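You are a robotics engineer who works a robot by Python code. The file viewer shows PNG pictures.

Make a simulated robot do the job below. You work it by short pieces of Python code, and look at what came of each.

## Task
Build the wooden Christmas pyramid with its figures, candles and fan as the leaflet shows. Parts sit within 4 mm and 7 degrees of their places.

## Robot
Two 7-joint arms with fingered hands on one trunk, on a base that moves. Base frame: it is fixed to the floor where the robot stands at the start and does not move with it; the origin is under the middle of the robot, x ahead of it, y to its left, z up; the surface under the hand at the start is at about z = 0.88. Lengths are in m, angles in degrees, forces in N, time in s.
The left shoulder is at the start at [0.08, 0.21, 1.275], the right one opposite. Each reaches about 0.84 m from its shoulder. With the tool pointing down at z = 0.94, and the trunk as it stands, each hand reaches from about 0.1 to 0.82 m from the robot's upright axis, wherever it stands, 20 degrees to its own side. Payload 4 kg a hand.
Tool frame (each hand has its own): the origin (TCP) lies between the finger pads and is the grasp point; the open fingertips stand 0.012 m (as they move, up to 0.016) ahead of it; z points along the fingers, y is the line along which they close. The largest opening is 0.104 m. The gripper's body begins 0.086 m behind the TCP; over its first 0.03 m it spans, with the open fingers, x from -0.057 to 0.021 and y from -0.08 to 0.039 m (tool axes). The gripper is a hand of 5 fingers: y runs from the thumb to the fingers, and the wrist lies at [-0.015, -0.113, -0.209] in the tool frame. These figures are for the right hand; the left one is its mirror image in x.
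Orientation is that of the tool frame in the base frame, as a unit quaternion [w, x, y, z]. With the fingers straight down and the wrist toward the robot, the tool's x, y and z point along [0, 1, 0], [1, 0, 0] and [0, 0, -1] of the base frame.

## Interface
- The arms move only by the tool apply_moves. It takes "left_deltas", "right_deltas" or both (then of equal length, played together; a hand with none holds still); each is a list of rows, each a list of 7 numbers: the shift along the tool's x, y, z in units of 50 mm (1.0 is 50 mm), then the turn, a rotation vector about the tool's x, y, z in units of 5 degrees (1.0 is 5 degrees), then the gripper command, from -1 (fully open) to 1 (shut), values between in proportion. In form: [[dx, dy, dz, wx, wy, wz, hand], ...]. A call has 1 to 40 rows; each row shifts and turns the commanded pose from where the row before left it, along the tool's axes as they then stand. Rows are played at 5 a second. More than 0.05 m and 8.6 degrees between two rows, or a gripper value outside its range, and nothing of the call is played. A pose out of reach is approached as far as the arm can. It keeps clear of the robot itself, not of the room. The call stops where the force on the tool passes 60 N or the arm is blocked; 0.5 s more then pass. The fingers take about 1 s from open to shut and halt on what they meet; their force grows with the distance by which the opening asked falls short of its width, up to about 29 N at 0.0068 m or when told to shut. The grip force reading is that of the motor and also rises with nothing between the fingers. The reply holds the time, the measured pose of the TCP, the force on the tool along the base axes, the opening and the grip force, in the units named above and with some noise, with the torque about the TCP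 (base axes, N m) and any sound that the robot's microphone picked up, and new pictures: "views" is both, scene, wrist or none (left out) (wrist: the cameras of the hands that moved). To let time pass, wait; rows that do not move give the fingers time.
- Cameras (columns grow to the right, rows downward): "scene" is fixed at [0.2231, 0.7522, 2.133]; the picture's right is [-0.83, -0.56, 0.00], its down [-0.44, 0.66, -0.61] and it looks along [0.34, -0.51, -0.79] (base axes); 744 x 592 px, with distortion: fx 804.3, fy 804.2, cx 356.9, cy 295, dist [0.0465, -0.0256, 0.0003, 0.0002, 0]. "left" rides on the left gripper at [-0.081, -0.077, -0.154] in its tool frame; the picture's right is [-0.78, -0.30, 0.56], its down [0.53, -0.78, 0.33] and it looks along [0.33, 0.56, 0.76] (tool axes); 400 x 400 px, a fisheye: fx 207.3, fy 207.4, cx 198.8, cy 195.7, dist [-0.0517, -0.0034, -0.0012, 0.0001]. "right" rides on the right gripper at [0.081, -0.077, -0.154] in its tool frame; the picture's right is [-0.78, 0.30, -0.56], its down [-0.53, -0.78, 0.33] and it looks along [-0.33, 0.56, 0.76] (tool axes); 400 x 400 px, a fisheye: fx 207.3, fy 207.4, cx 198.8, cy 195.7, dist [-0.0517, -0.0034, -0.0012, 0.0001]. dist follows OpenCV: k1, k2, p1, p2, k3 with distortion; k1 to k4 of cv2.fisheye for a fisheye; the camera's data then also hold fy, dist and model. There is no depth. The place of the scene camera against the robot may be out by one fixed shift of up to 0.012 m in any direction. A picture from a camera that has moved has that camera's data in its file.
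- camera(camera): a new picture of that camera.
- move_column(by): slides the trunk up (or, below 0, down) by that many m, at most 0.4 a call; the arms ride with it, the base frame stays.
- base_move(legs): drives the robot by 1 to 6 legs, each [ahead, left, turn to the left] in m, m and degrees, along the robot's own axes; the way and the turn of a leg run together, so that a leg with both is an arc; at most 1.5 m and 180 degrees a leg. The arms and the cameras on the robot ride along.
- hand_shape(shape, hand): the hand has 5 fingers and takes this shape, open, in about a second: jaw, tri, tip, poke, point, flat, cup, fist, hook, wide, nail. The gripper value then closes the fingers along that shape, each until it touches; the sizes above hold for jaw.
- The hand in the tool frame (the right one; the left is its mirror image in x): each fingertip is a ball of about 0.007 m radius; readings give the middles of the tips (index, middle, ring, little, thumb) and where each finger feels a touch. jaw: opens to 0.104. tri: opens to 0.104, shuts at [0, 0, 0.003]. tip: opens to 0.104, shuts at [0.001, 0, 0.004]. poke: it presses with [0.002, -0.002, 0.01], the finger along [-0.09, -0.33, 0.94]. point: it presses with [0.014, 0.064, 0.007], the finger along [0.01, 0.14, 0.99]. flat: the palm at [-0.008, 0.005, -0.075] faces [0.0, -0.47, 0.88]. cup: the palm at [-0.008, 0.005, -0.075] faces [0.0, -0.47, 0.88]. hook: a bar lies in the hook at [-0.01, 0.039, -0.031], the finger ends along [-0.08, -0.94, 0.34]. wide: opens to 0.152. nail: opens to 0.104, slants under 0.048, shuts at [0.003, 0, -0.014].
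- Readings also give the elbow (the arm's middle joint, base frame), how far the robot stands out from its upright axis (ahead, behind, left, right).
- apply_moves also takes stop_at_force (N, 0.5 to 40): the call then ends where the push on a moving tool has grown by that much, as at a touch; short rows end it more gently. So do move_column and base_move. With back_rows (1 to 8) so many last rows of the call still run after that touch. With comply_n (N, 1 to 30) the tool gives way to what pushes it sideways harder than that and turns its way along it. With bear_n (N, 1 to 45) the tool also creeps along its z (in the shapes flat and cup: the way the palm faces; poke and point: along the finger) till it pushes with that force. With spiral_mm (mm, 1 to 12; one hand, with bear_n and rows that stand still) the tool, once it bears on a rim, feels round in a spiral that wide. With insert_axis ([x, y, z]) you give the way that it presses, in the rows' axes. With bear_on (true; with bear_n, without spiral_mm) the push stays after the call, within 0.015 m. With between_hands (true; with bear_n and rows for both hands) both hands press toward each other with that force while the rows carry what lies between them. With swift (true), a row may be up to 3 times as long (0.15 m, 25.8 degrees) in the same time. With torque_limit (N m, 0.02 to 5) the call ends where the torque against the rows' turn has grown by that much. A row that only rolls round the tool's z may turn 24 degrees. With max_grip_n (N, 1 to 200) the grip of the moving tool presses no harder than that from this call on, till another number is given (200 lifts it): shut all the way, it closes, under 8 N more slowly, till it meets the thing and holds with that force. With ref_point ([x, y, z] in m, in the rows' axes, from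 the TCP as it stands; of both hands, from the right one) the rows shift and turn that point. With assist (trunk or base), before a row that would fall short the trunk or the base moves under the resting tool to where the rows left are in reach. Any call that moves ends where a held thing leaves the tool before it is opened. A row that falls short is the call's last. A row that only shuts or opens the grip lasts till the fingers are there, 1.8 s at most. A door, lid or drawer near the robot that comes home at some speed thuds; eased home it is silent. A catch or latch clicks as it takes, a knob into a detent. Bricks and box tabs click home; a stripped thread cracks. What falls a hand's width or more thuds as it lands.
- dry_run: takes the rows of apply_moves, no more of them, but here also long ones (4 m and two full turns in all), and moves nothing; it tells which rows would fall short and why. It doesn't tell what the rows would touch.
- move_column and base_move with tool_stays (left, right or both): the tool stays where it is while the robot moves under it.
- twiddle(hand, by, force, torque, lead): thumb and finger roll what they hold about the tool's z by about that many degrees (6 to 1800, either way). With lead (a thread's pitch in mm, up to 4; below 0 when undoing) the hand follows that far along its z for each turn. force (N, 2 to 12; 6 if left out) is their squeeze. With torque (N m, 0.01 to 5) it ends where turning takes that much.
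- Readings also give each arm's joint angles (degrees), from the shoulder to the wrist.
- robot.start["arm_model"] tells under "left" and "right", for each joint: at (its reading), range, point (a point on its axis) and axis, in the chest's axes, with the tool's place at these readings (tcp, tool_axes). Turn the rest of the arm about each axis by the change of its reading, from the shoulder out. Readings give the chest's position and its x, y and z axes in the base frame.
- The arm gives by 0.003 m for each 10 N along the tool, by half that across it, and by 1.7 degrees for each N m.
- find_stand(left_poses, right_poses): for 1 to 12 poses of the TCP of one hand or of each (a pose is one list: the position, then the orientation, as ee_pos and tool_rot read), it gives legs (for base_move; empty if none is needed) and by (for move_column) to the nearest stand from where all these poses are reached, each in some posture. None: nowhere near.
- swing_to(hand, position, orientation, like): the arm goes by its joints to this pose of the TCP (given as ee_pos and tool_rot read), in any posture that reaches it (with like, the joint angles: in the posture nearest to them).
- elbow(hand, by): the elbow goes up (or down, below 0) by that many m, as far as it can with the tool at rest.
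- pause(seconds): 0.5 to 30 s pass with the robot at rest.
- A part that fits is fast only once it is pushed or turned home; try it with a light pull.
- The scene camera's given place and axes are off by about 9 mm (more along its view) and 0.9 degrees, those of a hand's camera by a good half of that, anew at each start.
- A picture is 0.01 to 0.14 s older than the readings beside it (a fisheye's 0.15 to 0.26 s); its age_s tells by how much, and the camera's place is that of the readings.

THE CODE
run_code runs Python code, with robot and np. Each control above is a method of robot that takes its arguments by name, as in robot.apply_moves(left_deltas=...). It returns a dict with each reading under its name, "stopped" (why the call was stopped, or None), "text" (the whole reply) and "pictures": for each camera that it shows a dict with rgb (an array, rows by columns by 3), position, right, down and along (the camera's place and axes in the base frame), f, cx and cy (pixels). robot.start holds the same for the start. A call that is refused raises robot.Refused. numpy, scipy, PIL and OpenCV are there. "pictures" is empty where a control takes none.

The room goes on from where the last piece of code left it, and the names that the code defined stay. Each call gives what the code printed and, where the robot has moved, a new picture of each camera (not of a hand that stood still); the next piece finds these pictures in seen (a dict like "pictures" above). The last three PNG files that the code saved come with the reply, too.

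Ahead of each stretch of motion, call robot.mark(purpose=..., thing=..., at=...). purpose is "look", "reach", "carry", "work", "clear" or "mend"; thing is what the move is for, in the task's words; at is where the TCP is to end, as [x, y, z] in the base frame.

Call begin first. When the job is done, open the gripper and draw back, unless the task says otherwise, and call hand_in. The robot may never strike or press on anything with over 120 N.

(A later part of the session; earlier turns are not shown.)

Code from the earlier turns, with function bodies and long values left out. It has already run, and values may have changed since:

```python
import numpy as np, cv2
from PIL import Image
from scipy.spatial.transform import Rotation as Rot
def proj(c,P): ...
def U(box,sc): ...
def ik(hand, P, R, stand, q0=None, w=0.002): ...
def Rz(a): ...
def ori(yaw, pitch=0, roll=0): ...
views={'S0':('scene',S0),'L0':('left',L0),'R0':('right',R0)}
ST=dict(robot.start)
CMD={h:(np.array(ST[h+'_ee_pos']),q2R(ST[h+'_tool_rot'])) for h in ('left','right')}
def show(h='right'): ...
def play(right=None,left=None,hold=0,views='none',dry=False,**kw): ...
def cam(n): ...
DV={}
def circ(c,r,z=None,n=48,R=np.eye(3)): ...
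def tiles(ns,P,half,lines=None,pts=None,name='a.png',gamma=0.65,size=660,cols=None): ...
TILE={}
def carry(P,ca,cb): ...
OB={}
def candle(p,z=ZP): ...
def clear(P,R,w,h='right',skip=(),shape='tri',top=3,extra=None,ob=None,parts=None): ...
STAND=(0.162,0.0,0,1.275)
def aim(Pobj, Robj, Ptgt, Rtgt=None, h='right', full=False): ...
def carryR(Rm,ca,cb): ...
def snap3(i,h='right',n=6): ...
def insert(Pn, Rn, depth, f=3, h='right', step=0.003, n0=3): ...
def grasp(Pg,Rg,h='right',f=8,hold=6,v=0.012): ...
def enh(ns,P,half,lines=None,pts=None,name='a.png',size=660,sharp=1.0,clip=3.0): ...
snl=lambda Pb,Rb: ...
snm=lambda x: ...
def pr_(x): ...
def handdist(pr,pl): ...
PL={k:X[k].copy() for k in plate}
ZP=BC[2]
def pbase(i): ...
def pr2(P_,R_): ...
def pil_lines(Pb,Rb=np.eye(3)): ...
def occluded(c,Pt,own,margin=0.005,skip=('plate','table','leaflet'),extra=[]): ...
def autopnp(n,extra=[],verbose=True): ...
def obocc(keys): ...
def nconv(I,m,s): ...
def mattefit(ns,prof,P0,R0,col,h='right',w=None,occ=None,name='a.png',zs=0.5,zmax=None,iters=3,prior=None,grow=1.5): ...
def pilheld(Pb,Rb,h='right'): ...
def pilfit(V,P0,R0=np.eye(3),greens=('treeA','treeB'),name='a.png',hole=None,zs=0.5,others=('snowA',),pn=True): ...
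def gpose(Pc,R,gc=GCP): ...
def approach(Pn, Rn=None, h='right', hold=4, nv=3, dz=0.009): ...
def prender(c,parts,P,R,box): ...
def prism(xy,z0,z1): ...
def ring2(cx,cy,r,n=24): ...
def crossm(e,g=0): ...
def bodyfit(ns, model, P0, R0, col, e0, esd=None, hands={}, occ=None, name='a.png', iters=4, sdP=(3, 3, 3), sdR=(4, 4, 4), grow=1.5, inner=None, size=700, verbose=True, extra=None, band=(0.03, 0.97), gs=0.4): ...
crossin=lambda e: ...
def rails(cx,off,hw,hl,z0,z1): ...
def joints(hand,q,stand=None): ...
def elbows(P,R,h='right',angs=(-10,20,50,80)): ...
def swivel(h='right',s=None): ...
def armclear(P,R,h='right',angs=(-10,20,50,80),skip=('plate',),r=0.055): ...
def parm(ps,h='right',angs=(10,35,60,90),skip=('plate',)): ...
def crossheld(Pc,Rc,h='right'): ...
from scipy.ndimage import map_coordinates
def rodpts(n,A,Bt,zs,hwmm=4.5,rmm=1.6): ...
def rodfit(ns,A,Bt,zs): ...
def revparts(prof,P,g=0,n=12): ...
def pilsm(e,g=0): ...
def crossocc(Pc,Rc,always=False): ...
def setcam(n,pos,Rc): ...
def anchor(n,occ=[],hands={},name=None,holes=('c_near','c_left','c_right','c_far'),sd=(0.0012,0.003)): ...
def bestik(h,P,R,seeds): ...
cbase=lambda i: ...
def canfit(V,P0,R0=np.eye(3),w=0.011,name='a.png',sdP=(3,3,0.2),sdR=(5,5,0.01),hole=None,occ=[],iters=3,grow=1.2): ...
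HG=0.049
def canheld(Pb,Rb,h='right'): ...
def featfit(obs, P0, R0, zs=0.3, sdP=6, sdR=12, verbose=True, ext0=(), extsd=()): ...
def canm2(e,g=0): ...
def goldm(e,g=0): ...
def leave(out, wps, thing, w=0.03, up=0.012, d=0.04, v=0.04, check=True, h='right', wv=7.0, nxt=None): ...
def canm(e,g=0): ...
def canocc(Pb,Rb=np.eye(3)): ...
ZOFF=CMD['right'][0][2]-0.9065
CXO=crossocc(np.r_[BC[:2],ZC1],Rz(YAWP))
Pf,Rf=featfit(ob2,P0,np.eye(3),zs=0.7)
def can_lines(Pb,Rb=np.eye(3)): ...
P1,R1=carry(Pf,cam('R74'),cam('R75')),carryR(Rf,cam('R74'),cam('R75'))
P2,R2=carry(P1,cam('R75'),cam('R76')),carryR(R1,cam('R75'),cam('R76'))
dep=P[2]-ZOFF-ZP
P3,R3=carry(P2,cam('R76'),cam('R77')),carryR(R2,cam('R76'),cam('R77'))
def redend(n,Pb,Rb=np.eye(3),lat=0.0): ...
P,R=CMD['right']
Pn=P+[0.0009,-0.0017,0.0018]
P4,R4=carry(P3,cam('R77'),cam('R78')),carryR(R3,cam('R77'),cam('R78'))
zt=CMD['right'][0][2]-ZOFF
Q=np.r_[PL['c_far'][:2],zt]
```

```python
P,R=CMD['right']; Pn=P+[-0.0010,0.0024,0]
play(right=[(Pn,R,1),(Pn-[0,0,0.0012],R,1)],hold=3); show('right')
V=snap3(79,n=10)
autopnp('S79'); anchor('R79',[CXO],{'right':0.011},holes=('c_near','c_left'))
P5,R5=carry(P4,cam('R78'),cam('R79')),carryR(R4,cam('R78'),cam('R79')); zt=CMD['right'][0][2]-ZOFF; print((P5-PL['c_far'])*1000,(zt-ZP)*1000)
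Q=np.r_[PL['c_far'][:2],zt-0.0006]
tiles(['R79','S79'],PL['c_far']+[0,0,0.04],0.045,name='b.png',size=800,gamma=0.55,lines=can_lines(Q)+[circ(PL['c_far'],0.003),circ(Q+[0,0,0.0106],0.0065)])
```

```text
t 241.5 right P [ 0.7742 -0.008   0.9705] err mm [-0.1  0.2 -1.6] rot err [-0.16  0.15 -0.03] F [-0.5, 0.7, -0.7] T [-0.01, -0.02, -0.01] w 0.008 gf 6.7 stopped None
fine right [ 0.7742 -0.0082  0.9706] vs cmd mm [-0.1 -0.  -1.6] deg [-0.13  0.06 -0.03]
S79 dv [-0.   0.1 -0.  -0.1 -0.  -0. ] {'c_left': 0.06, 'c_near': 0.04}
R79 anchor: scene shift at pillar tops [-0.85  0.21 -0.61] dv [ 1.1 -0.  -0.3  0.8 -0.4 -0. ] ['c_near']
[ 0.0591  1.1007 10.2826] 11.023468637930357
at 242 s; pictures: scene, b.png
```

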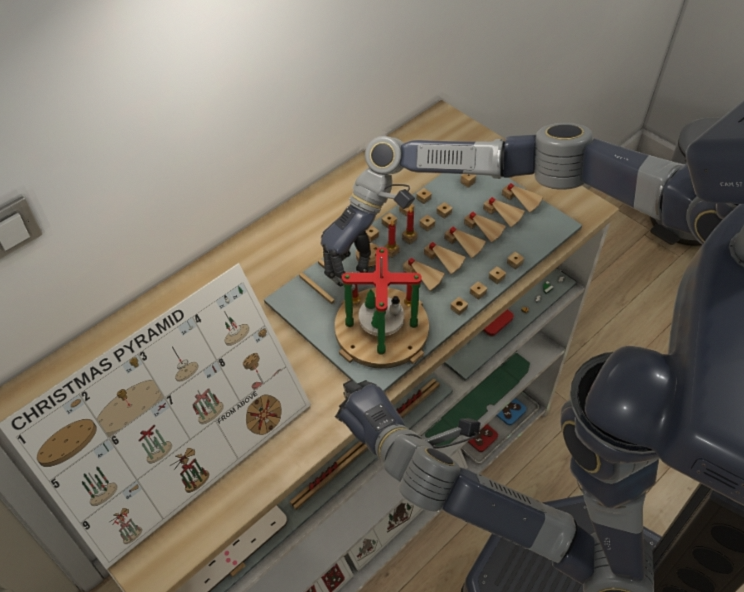

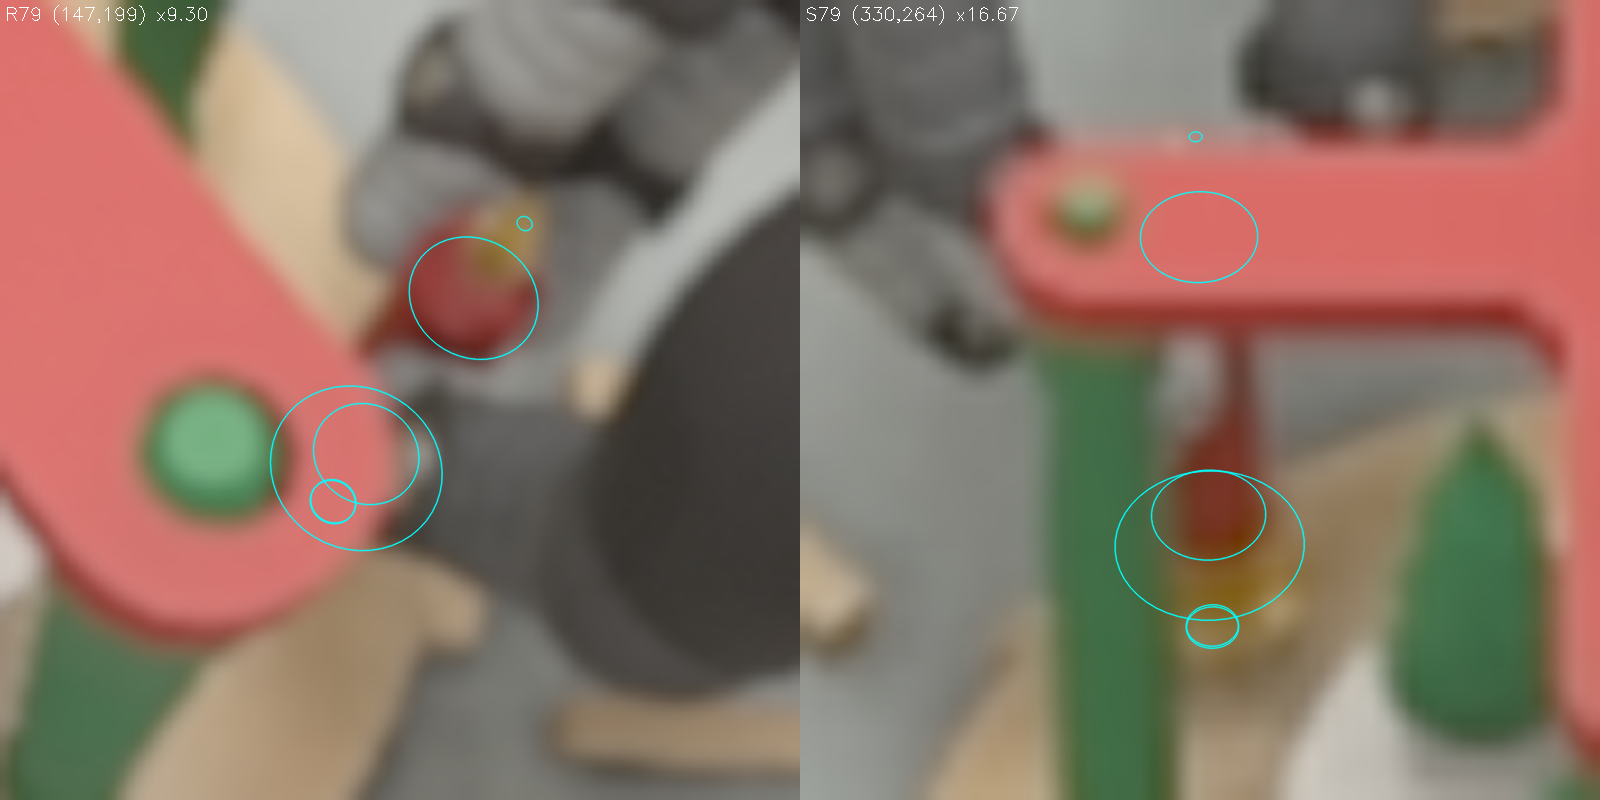

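```python
P,R=CMD['right']; dep=P[2]-ZOFF-ZP
r=insert(P+[0.0002,-0.0002,0.0],R,dep+0.0008,f=2.5,n0=1,step=0.0015)
V=snap3(80,n=10)
autopnp('S80'); anchor('R80',[CXO],{'right':0.011},holes=('c_near','c_left'))
P6,R6=carry(P5,cam('R79'),cam('R80')),carryR(R5,cam('R79'),cam('R80')); zt=CMD['right'][0][2]-ZOFF; print((P6-PL['c_far'])*1000,(zt-ZP)*1000)
Q=np.r_[PL['c_far'][:2],zt]
tiles(['R80','S80'],PL['c_far']+[0,0,0.04],0.045,name='b.png',size=800,gamma=0.55,lines=can_lines(Q)+[circ(PL['c_far'],0.003),circ(Q+[0,0,0.0106],0.0065)])
```

```text
t 243.1 right P [ 0.7764 -0.0087  0.9699] err mm [0. 0. 0.] rot err [0. 0. 0.] F [-0.7, -0.2, -0.3] T [-0.01, -0.02, -0.01] w 0.0071 gf 8.9 stopped stopped in row 6 (right hand): the force on the tool changed by as much as was asked; the commanded pose now lies on the row's line, as far along as the tool got
below aim mm 0.7 [[0.0098, 0.0092, 0.0041], [-0.0075, 0.0091, 0.004], [-0.025, -0.0042, -0.0649], [-0.0373, -0.0048, -0.0699], [0.0001, -0.0125, 0.0032]] [[0.0067, 0.0054, 0.003], [-0.0038, 0.006, 0.0068], None, None, [0.0016, -0.0071, 0.0031]]
fine right [ 0.7762 -0.0085  0.9703] vs cmd mm [-0.2  0.2  0.4] deg [0.02 0.02 0.01]
S80 dv [-0.   0.1 -0.  -0.1 -0.  -0. ] {'c_left': 0.06, 'c_near': 0.04}
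R80 anchor: scene shift at pillar tops [ 0.42  0.42 -0.26] dv [-0.3  0.3 -0.5  0.1 -0.1  0.6] ['c_near']
[0.7578 0.4885 9.6368] 10.733470063658768
at 243 s; pictures: scene, b.png
```

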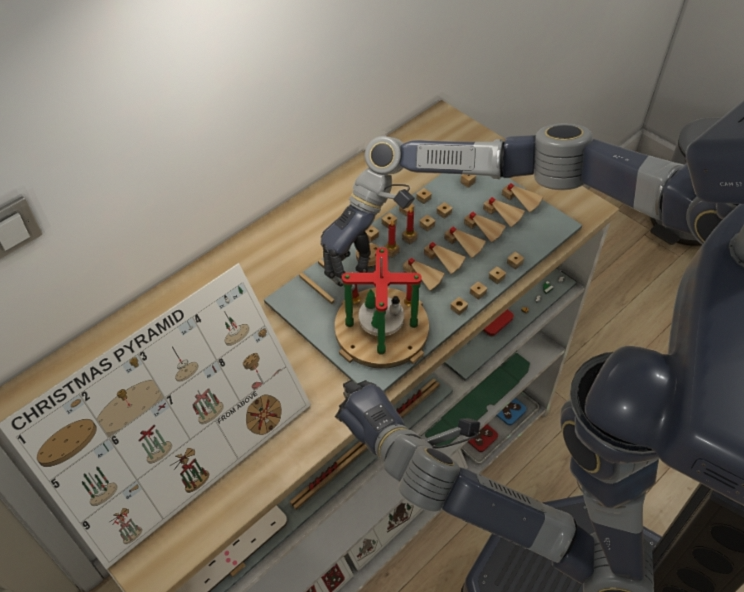

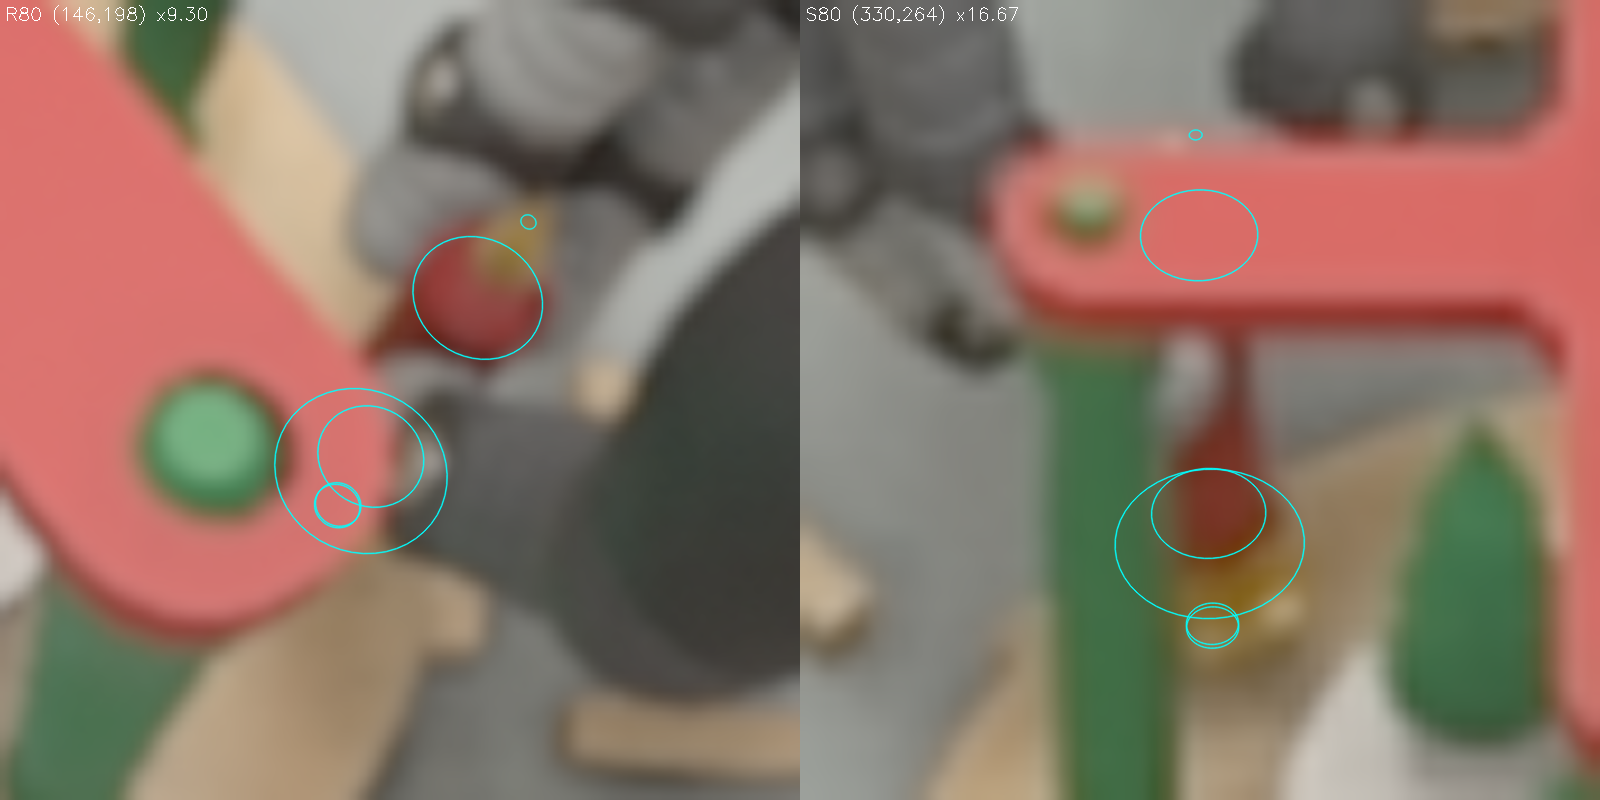

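```python
def crop(n,box,k,gamma=0.55):
    I=views[n][1]['f32'][box[1]:box[3],box[0]:box[2]].astype(np.float32); a=cv2.resize(I,None,fx=k,fy=k,interpolation=cv2.INTER_CUBIC)
    a=(255*(np.clip(a,0,255)/np.percentile(I,99))**gamma).clip(0,255).astype(np.uint8).copy(); cv2.putText(a,n,(5,20),0,0.6,(255,255,255),1)
    for x in range(0,a.shape[1],5*k):
        for y in range(0,a.shape[0],5*k): cv2.circle(a,(x,y),1,(0,255,255),-1)
    TILE[n]=U(box[:2],k); return a
ims=[crop(n,(180,214,214,248),13,0.7) for n in ['R73','R74','R75','R76','R77','R78','R79','R80']]
Image.fromarray(np.vstack([np.hstack(ims[:4]),np.hstack(ims[4:])])).save('a.png')
ims=[crop(n,(344,278,364,310),15,0.8) for n in ['S74','S75','S76','S77','S78','S80']]
Image.fromarray(np.hstack(ims)).save('b.png')
```

```text
at 243 s; pictures: a.png, b.png
```

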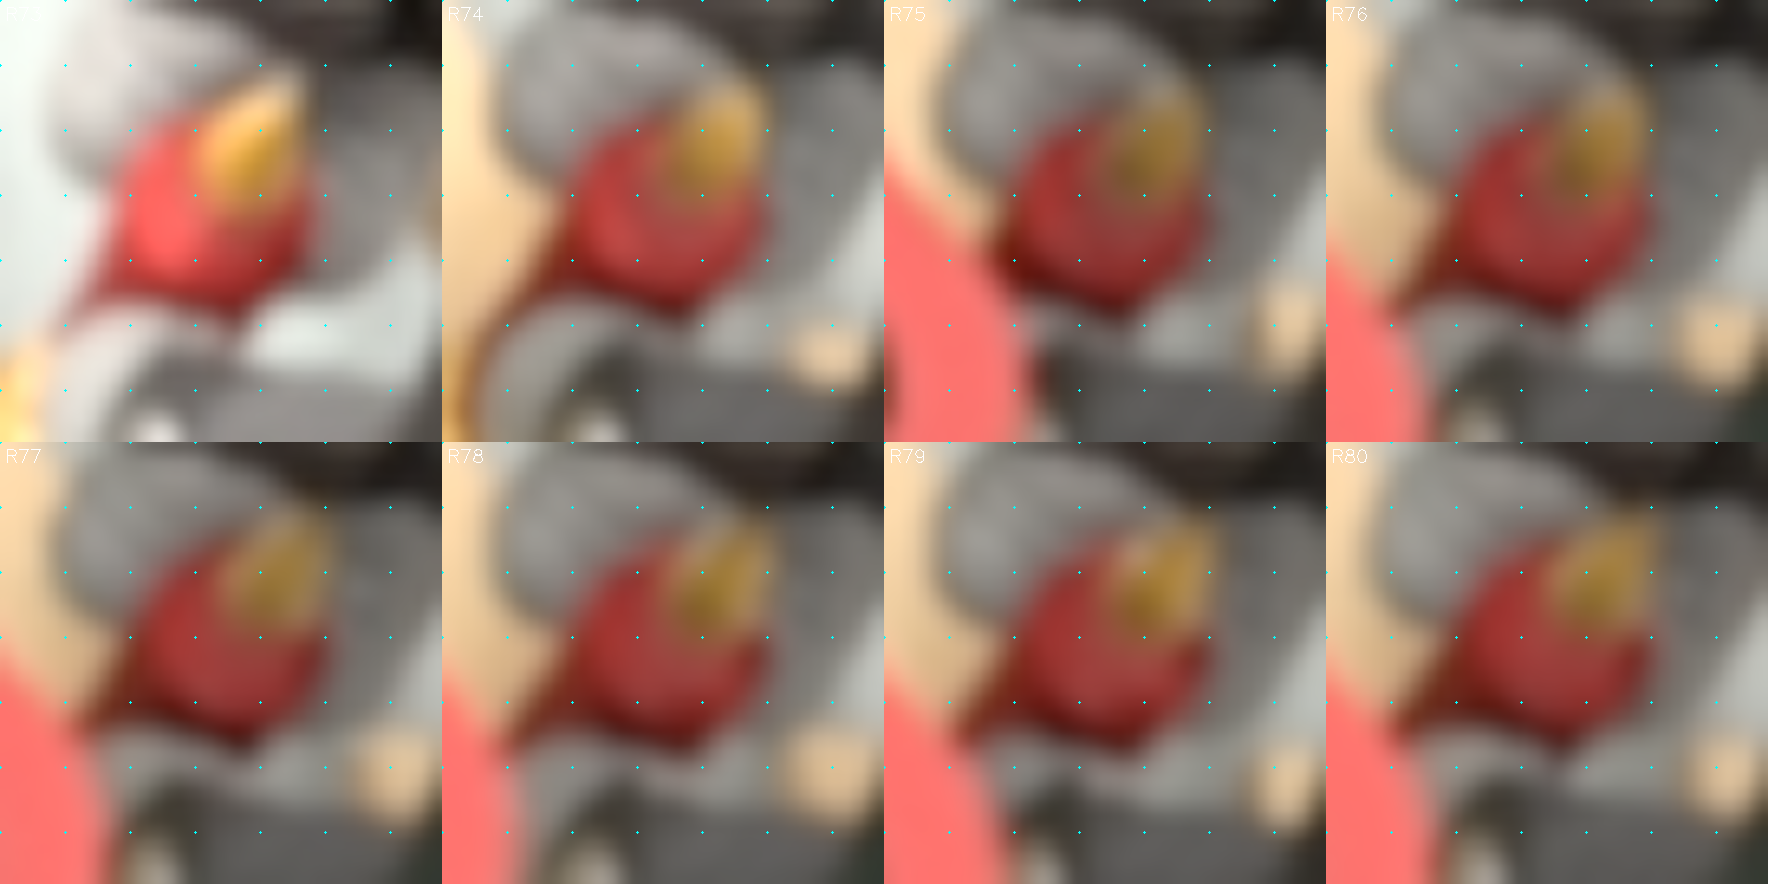

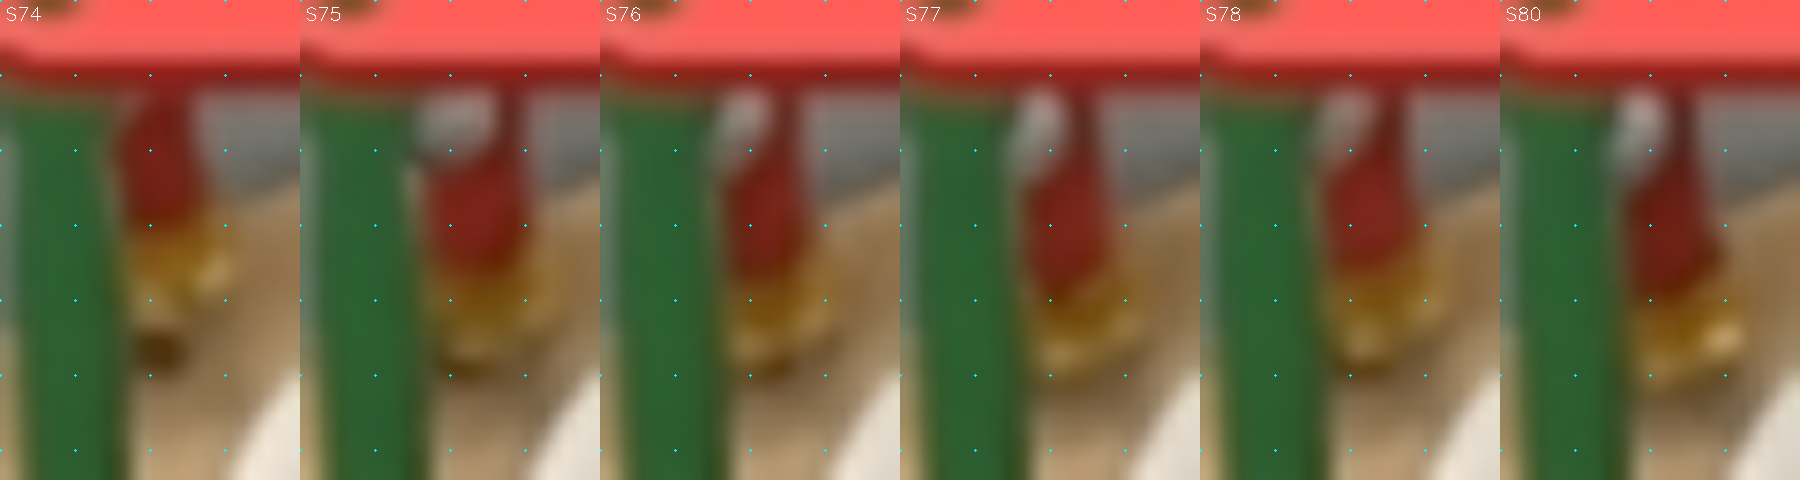

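```python
def Rtilt(tx,ty): return Rot.from_rotvec(np.radians([-ty,tx,0])).as_matrix()
P,R=CMD['right']; Pb=PL['c_far']+[-0.0028,0.0005,0.0103]; Rb=Rtilt(3.0,-0.2)
Pn,Rn=aim(Pb,Rb,PL['c_far']+[0,0,0.0128]); print((Pn-P)*1000,clear(Pn,Rn,0.008,top=2),clear(Pn-[0,0,0.0128],Rn,0.03,top=2))
play(right=[(P+[0,0,0.003],R,1),(Pn+[0,0,0.0015],Rn,1),(Pn,Rn,1)],hold=3); show('right')
V=snap3(81,n=10)
autopnp('S81'); anchor('R81',[CXO],{'right':0.011},holes=('c_near','c_left'))
P7,R7=carry(Pb,cam('R80'),cam('R81')),carryR(Rb,cam('R80'),cam('R81')); zt=CMD['right'][0][2]-ZOFF; print((P7-PL['c_far'])*1000,(zt-ZP)*1000,np.degrees(R7[:2,2]))
Q=np.r_[PL['c_far'][:2],zt]
tiles(['R81','S81'],PL['c_far']+[0,0,0.04],0.045,name='b.png',size=700,gamma=0.55,lines=can_lines(Q)+[circ(PL['c_far'],0.003),circ(Q+[0,0,0.0106],0.0065)])
Image.fromarray(np.hstack([crop(n,(344,278,364,310),15,0.8) for n in ['S74','S76','S78','S80','S81']])).save('a.png')
```

```text
[-0.0193 -0.312   2.7015] [(17.0, 'p_fr', 'thumb'), (18.9, 'cross', 'thumb')] [(12.4, 'p_fr', 'thumb'), (20.6, 'p_fl', 'index')]
t 244.4 right P [ 0.7738 -0.0079  0.9736] err mm [-2.4  1.   0.6] rot err [0.22 0.1  0.05] F [0.1, 0.6, -0.3] T [-0.03, 0.01, 0.02] w 0.0082 gf 6.9 stopped None
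fine right [ 0.774  -0.0075  0.9731] vs cmd mm [-2.2  1.4  0.1] deg [0.27 0.08 0.03]
S81 dv [-0.   0.1 -0.  -0.1 -0.  -0. ] {'c_left': 0.07, 'c_near': 0.06}
R81 anchor: scene shift at pillar tops [-0.57  0.13  1.24] dv [ 0.   0.5  1.  -2.3  1.2 -0.6] []
[-1.0985  1.5568 11.5499] 13.525966216376473 [ 0.0117 -0.1208]
at 244 s; pictures: scene, b.png, a.png
```

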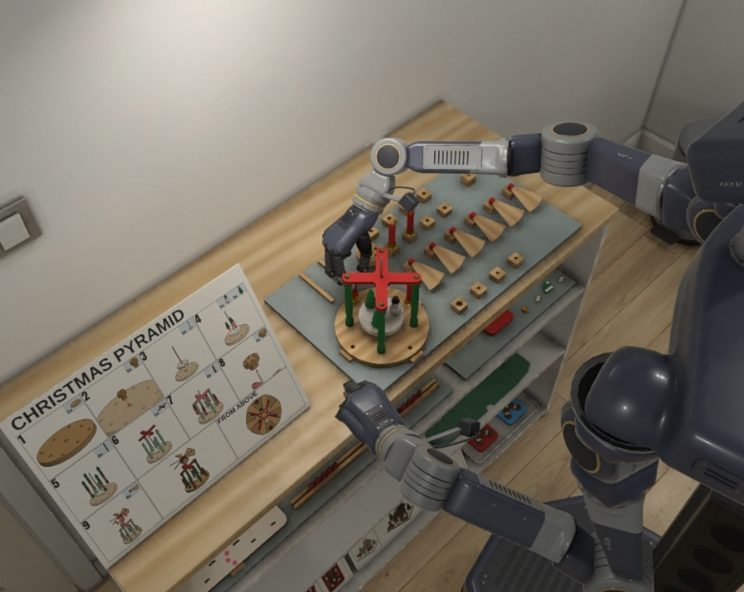

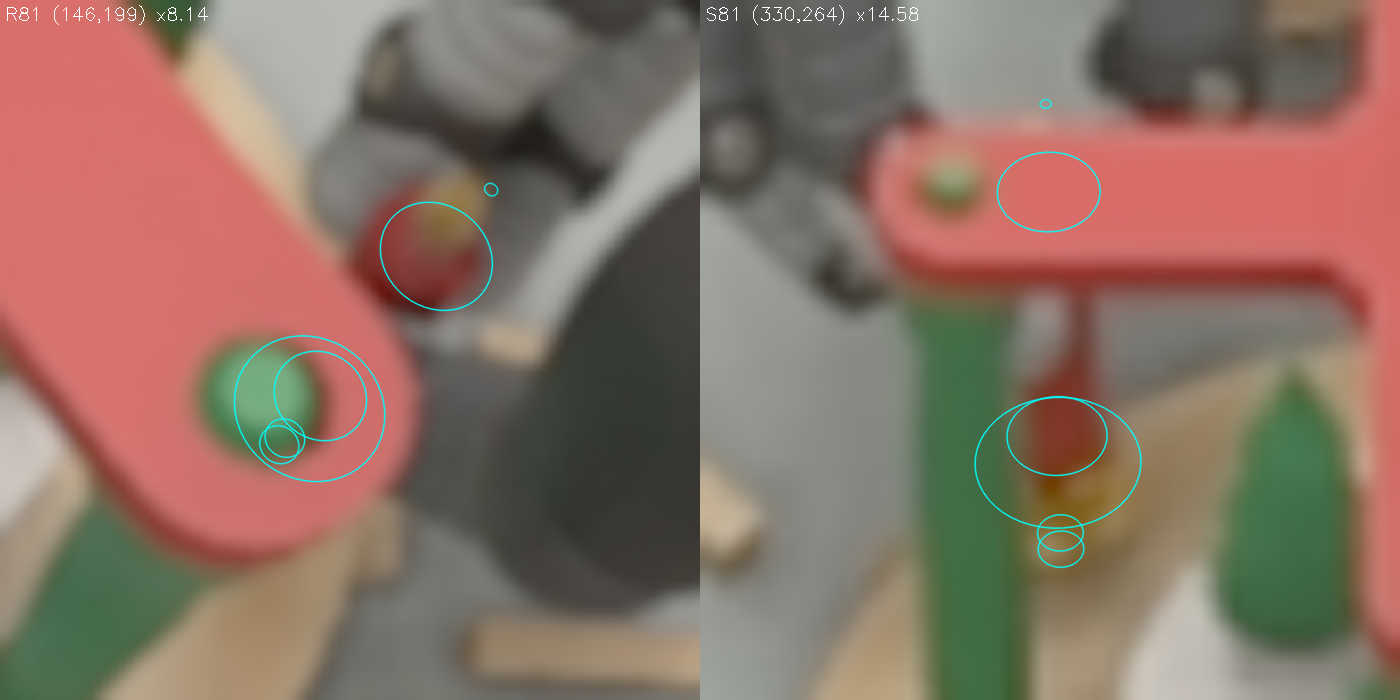

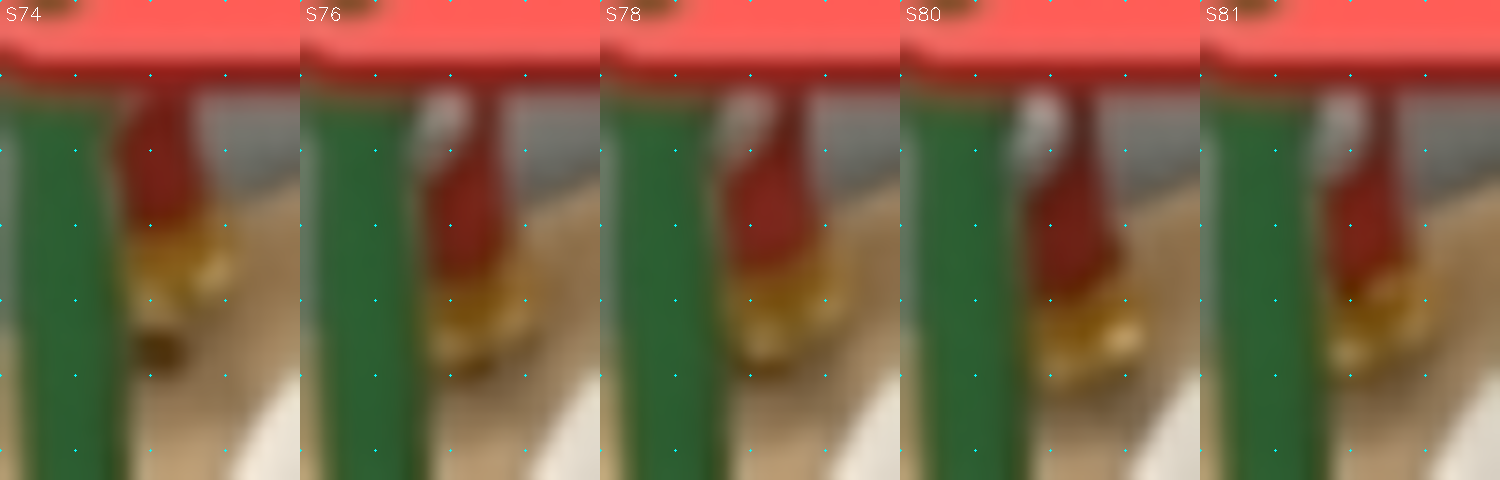

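```python
P,R=CMD['right']; Pn=P+[0.0016,-0.0018,0]
play(right=[(Pn,R,1),(Pn-[0,0,0.001],R,1)],hold=3); show('right')
V=snap3(82,n=10)
autopnp('S82'); anchor('R82',[CXO],{'right':0.011},holes=('c_near','c_left'))
P8,R8=carry(P7,cam('R81'),cam('R82')),carryR(R7,cam('R81'),cam('R82')); zt=CMD['right'][0][2]-ZOFF; print((P8-PL['c_far'])*1000,(zt-ZP)*1000,np.degrees(R8[:2,2]))
Q=np.r_[PL['c_far'][:2],zt]
tiles(['R82','S82'],PL['c_far']+[0,0,0.04],0.045,name='b.png',size=700,gamma=0.55,lines=can_lines(Q)+[circ(PL['c_far'],0.003),circ(Q+[0,0,0.0106],0.0065)])
Image.fromarray(np.hstack([crop(n,(344,278,364,310),15,0.8) for n in ['S74','S76','S78','S81','S82']])).save('a.png')
```

```text
t 245.5 right P [ 0.7766 -0.0097  0.9727] err mm [ 1.  -0.4  0.6] rot err [-0.16  0.04  0.03] F [-0.8, -0.4, 0.3] T [0.01, 0.01, 0.03] w 0.0082 gf 7.2 stopped None
fine right [ 0.7766 -0.01    0.9734] vs cmd mm [ 1.  -0.7  1.3] deg [-0.19  0.01  0.05]
S82 dv [-0.   0.1 -0.  -0.1 -0.  -0. ] {'c_left': 0.07, 'c_near': 0.06}
R82 anchor: scene shift at pillar tops [0.57 0.2  0.03] dv [-0.7  0.7 -0.3  3.3  1.2  2.3] ['c_near']
[ 0.2855 -0.5182 12.9373] 13.837895716058757 [ 0.0536 -0.2872]
at 246 s; pictures: scene, b.png, a.png
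```

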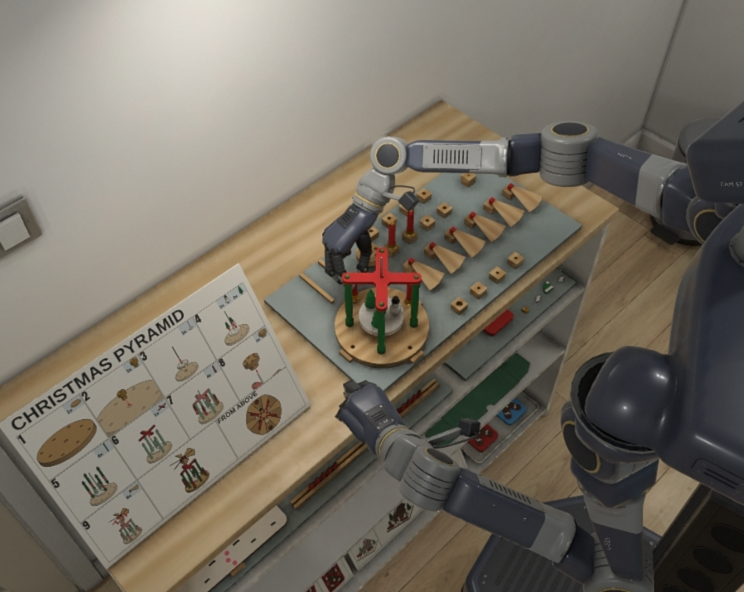

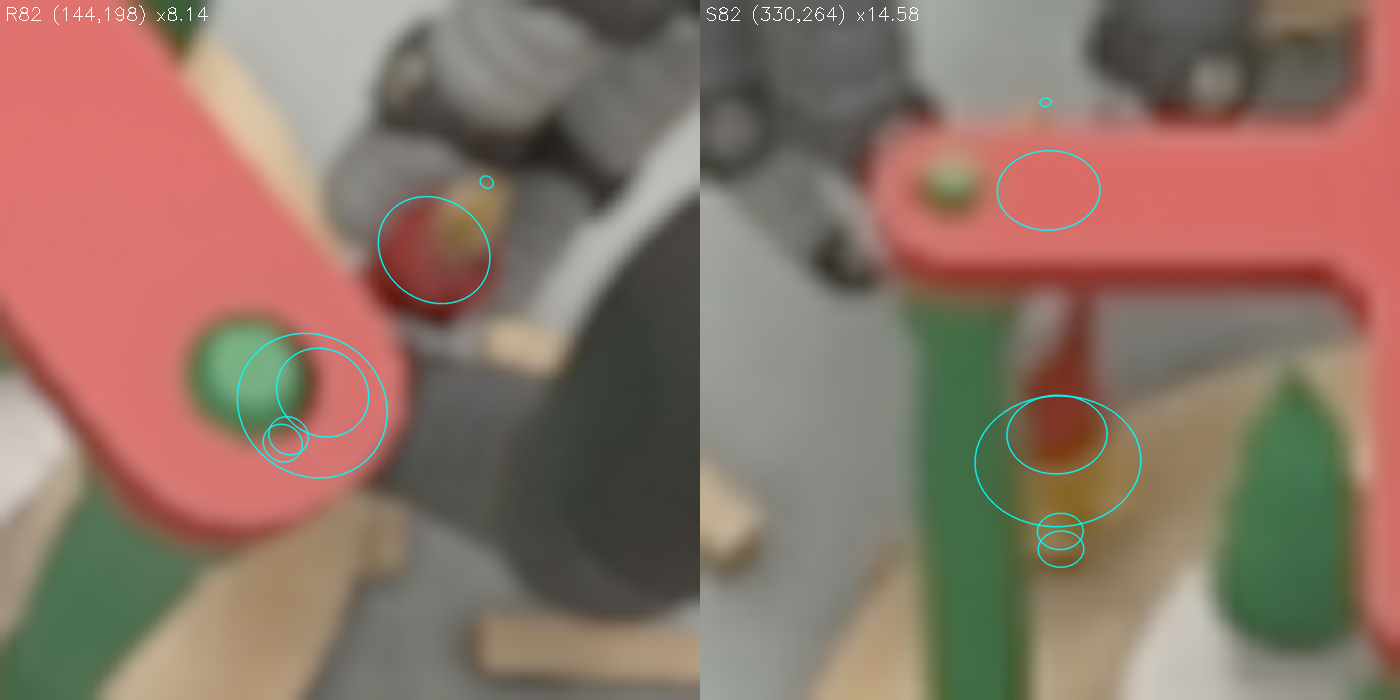

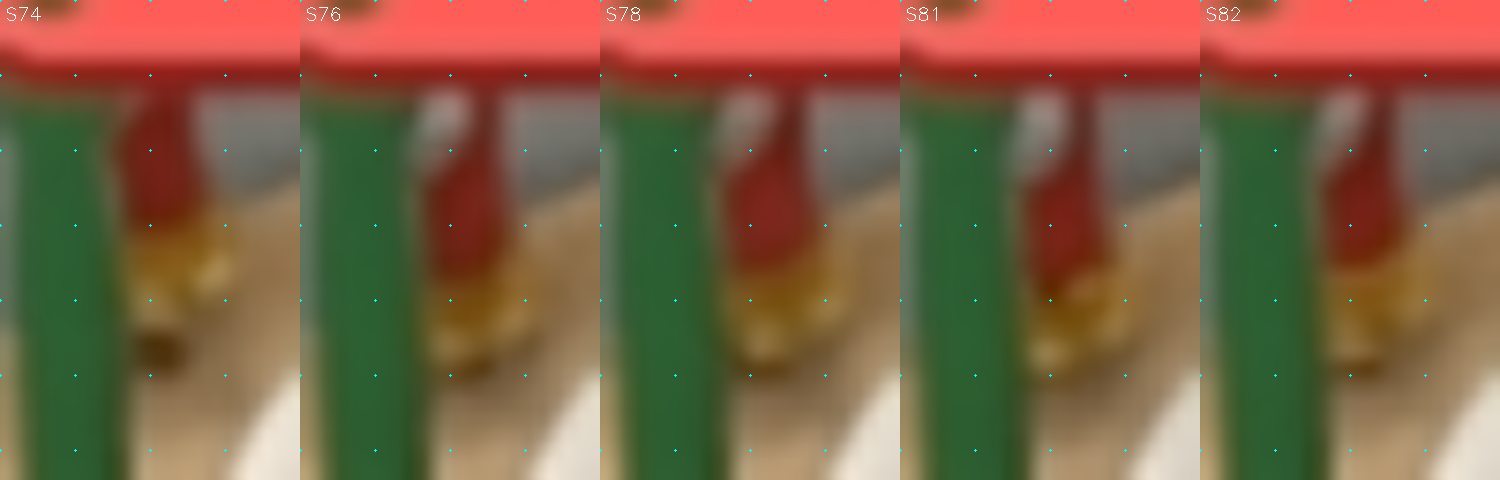

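```python
P,R=CMD['right']; dep=P[2]-ZOFF-ZP
r=insert(P+[0.0,0.0001,0.0],R,dep+0.0005,f=2.5,n0=1,step=0.0018)
V=snap3(83,n=10)
autopnp('S83'); anchor('R83',[CXO],{'right':0.011},holes=('c_near','c_left'))
P9,R9=carry(P8,cam('R82'),cam('R83')),carryR(R8,cam('R82'),cam('R83')); zt=CMD['right'][0][2]-ZOFF; print((P9-PL['c_far'])*1000,(zt-ZP)*1000,np.degrees(R9[:2,2]))
Q=np.r_[PL['c_far'][:2],zt]
tiles(['R83','S83'],PL['c_far']+[0,0,0.04],0.045,name='b.png',size=700,gamma=0.55,lines=can_lines(Q)+[circ(PL['c_far'],0.003),circ(Q+[0,0,0.0106],0.0065)])
```

```text
t 248.4 right P [ 0.7765 -0.0104  0.9598] err mm [0. 0. 0.] rot err [0. 0. 0.] F [1.1, 0.2, 0.8] T [0.0, 0.04, 0.03] w 0.007 gf 7.7 stopped stopped in row 10 (right hand): the force on the tool changed by as much as was asked; the commanded pose now lies on the row's line, as far along as the tool got
below aim mm 13.6 [[0.009, 0.0079, 0.0038], [-0.0088, 0.0074, 0.0036], [-0.025, -0.0042, -0.0649], [-0.0373, -0.0048, -0.0699], [0.0007, -0.0114, 0.0019]] [[0.0056, 0.0034, 0.0026], [-0.0051, 0.0051, 0.0071], None, None, [0.0005, -0.0081, 0.0029]]
fine right [ 0.7766 -0.0106  0.9595] vs cmd mm [ 0.1 -0.2 -0.3] deg [ 0.   -0.    0.04]
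S83 dv [-0.   0.1 -0.  -0.1 -0.  -0. ] {'c_left': 0.06, 'c_near': 0.04}
R83 anchor: scene shift at pillar tops [ 0.45 -0.18 -0.34] dv [-0.4 -0.2 -0.3  0.2 -0.4  2.4] ['c_near']
[ 0.2786 -0.9674 -0.6601] -0.035695235690913485 [ 0.0543 -0.2354]
at 248 s; pictures: scene, right, b.png
```

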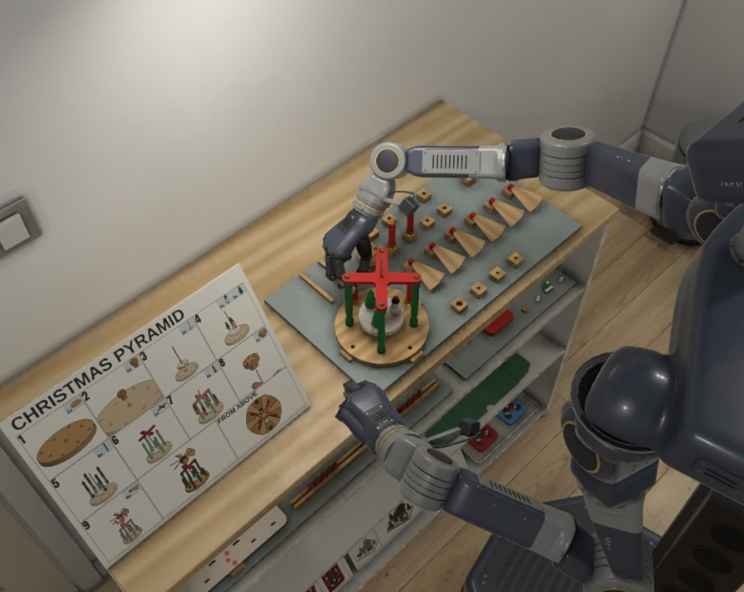

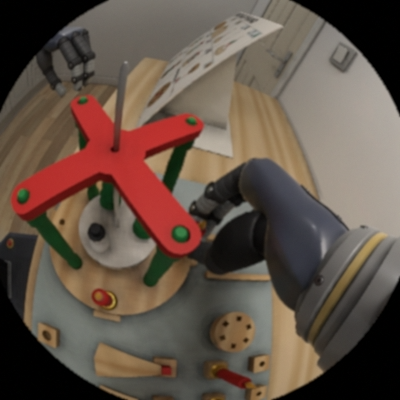

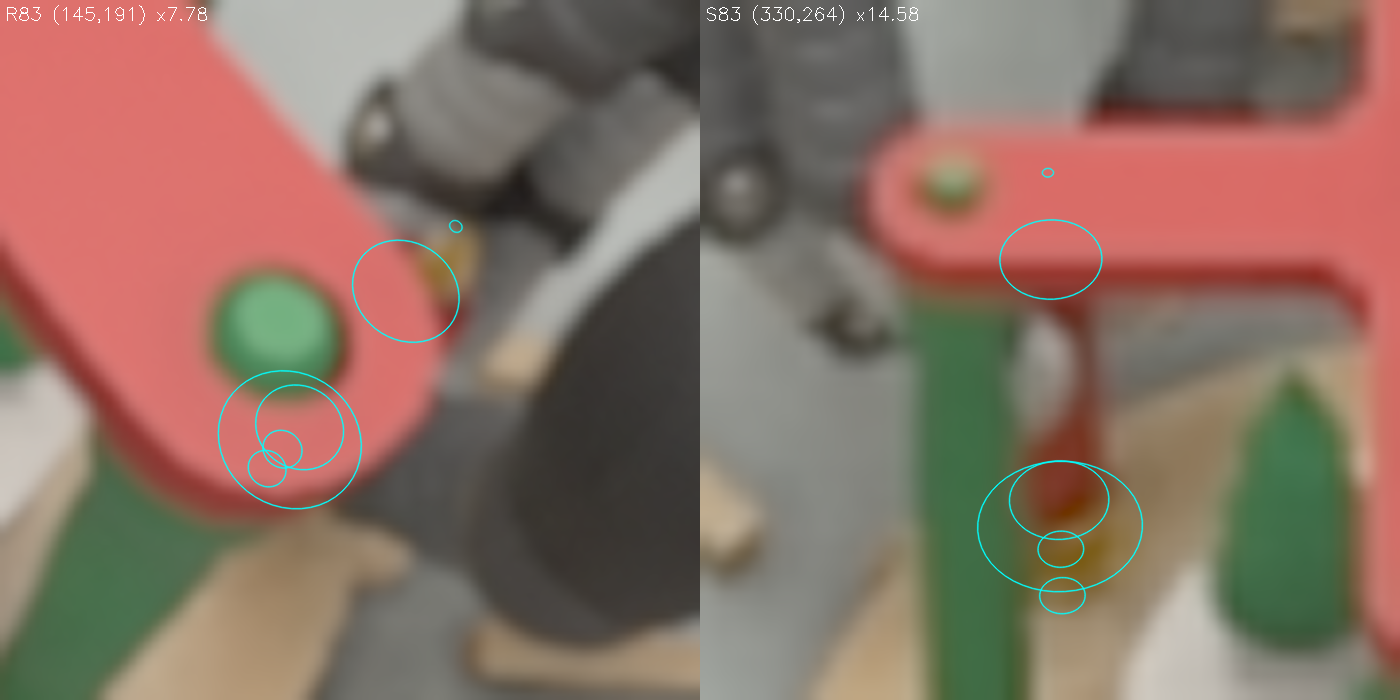

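```python
OB['c_far']=candle(PL['c_far'])
qn=ST['right_joint angles']; print(qn,swivel())
for i,skip in ((1,['can1']),(2,['can2'])):
    for roll in (-58,):
        out=[]
        for yaw in range(50,121,10):
            Rg=ori(yaw,0,roll); Pg=gpose(cbase(i)+[0,0,HG],Rg)
            cl=min([clear(Pg+[0,0,dz],Rg,0.03,skip=skip,top=1)[0] for dz in (0,0.02,0.04)])
            q,e1,e2,m=ik('right',Pg,Rg,STAND,[10,30,-40,90,10,-60,-40])
            out.append((yaw,cl,round(e1*1e3,1),round(m),min(x[1] for x in armclear(Pg,Rg,angs=(15,45),skip=skip+['plate']))))
        print(i,roll); [print('   ',o) for o in out]
for yaw in (70,80,90):
    for roll in (-58,-50,-42):
        Rp=ori(yaw,0,roll); Pp=gpose(PL['c_near']+[0,0,HG],Rp); CMDl=[(*CMD['left'],0)]
        print(yaw,roll,clear(Pp,Rp,0.03,top=2),armclear(Pp,Rp,angs=(0,20,45,80)),handdist([(Pp,Rp,0)],CMDl),ik('right',Pp,Rp,STAND,[10,30,-40,90,10,-60,-40])[0].round())
```

```text
[11.3, 72.8, -79.1, 33.8, 113.2, -64.1, -48.4] 76
1 -58
    (50, (21.8, 'hub', 'index'), np.float64(0.0), 59, 46)
    (60, (18.6, 'can2', 'thumb'), np.float64(0.0), 58, 44)
    (70, (13.5, 'can2', 'thumb'), np.float64(0.0), 58, 45)
    (80, (8.0, 'can2', 'thumb'), np.float64(0.0), 58, 48)
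    (90, (3.6, 'can2', 'thumb'), np.float64(0.0), 56, 54)
    (100, (-1.0, 'can2', 'thumb'), np.float64(0.0), 41, 63)
    (110, (-5.1, 'can2', 'thumb'), np.float64(0.0), 30, 78)
    (120, (-10.6, 'can2', 'thumb'), np.float64(0.0), 20, 86)
2 -58
    (50, (-7.6, 'can1', 'middle'), np.float64(0.0), 55, 42)
    (60, (-1.9, 'can1', 'middle'), np.float64(0.0), 55, 42)
    (70, (2.7, 'can1', 'middle'), np.float64(0.0), 57, 44)
    (80, (6.3, 'can1', 'middle'), np.float64(0.0), 53, 48)
    (90, (10.3, 'can1', 'middle'), np.float64(0.0), 47, 54)
    (100, (14.7, 'can1', 'middle'), np.float64(0.0), 36, 65)
    (110, (17.7, 'can1', 'middle'), np.float64(0.0), 26, 81)
    (120, (20.5, 'can1', 'middle'), np.float64(0.0), 16, 86)
70 -58 [(16.5, 'p_nl', 'middle'), (24.7, 'p_nr', 'thumb')] [(0, 31, 'table'), (20, 43, 'table'), (45, 90, 'table'), (80, 144, 'table')] [103] [-19.   1. -26. 106. -28. -47. -39.]
70 -50 [(15.6, 'p_nl', 'middle'), (24.6, 'p_nr', 'thumb')] [(0, 31, 'table'), (20, 43, 'table'), (45, 93, 'table'), (80, 148, 'cross')] [104] [-23.   4. -18. 107. -17. -55. -43.]
70 -42 [(14.3, 'p_nl', 'middle'), (20.4, 'cross', 'little')] [(0, 32, 'table'), (20, 45, 'table'), (45, 97, 'table'), (80, 141, 'cross')] [105] [-25.   8. -13. 107.  -7. -63. -46.]
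80 -58 [(19.1, 'p_nl', 'middle'), (21.6, 'p_nr', 'thumb')] [(0, 32, 'table'), (20, 44, 'table'), (45, 91, 'table'), (80, 144, 'table')] [106] [-21.  -2. -16. 108.  -7. -42. -63.]
80 -50 [(18.4, 'p_nl', 'middle'), (21.6, 'p_nr', 'thumb')] [(0, 31, 'table'), (20, 43, 'table'), (45, 93, 'table'), (80, 149, 'cross')] [106] [ -3.   3. -32. 109.   1. -52. -62.]
80 -42 [(17.8, 'p_nl', 'middle'), (21.5, 'p_nr', 'thumb')] [(0, 31, 'table'), (20, 45, 'table'), (45, 97, 'table'), (80, 141, 'cross')] [106] [ 10.  10. -45. 108.   8. -62. -57.]
90 -58 [(18.7, 'p_nr', 'thumb'), (22.3, 'p_nl', 'middle')] [(0, 32, 'table'), (20, 44, 'table'), (45, 91, 'table'), (80, 144, 'table')] [110] [-29.  -3.   0. 109.  17. -43. -88.]
90 -50 [(18.3, 'p_nr', 'thumb'), (21.5, 'p_nl', 'middle')] [(0, 31, 'table'), (20, 43, 'table'), (45, 93, 'table'), (80, 149, 'cross')] [109] [ 17.   4. -45. 109.  19. -54. -81.]
90 -42 [(17.6, 'p_nr', 'thumb'), (20.8, 'p_nl', 'middle')] [(0, 32, 'table'), (20, 45, 'table'), (45, 97, 'table'), (80, 140, 'cross')] [109] [ 27.  14. -59. 107.  24. -62. -68.]
at 248 s; pictures: none, as the robot has not moved
```

```python
Rg=ori(56,0,-56); Pc=cbase(1)+[0,0.0005,0]; Pg=gpose(Pc+[0,0,HG],Rg); P,R=CMD['right']
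Ppre=Pg-Rg[:,2]*0.028+[0,0,0.012]
ps,n1=leave(Rz(-25)[:,0],[(np.array([0.815,-0.10,1.035]),ori(52,0,0)),(np.array([0.795,-0.18,1.06]),ori(54,0,-32)),(Ppre+[0.004,-0.012,0.035],Rg),(Ppre,Rg)],'candle',w=0.032,up=0.022,d=0.036,wv=8)
q=qn; el=[]
for p,r_,g in ps: q,e1,e2,m=ik('right',p,r_,STAND,q); el.append(round(q[3]))
print(el); print(play(right=ps,dry=True)); print(clear(Pg,Rg,0.032,top=5))
```

```text
6 19 [(7.8, 'c_far', 'thumb', 0), (12.4, 'p_fr', 'thumb', 0), (21.0, 'can1', 'thumb', 18), (21.8, 'p_fl', 'index', 0), (22.2, 'cross', 'thumb', 0), (28.8, 'spindle', 'thumb', 0)] (41, 'table', 10, 18)
[32, 32, 28, 23, 18, 12, 21, 34, 47, 56, 65, 73, 80, 87, 92, 96, 98, 97, 96]
every row is in reach
right fingertips at the last pose, as now bent (base frame): [[0.772, -0.144, 0.975], [0.78, -0.15, 0.99], [0.734, -0.133, 1.042], [0.735, -0.135, 1.054], [0.764, -0.162, 0.983]]
[(6.4, 'can1', 'thumb'), (20.1, 'can2', 'thumb'), (21.6, 'hub', 'index'), (40.0, 'p_fr', 'palm'), (44.5, 'blade1', 'camera')]
at 248 s; pictures: scene
```

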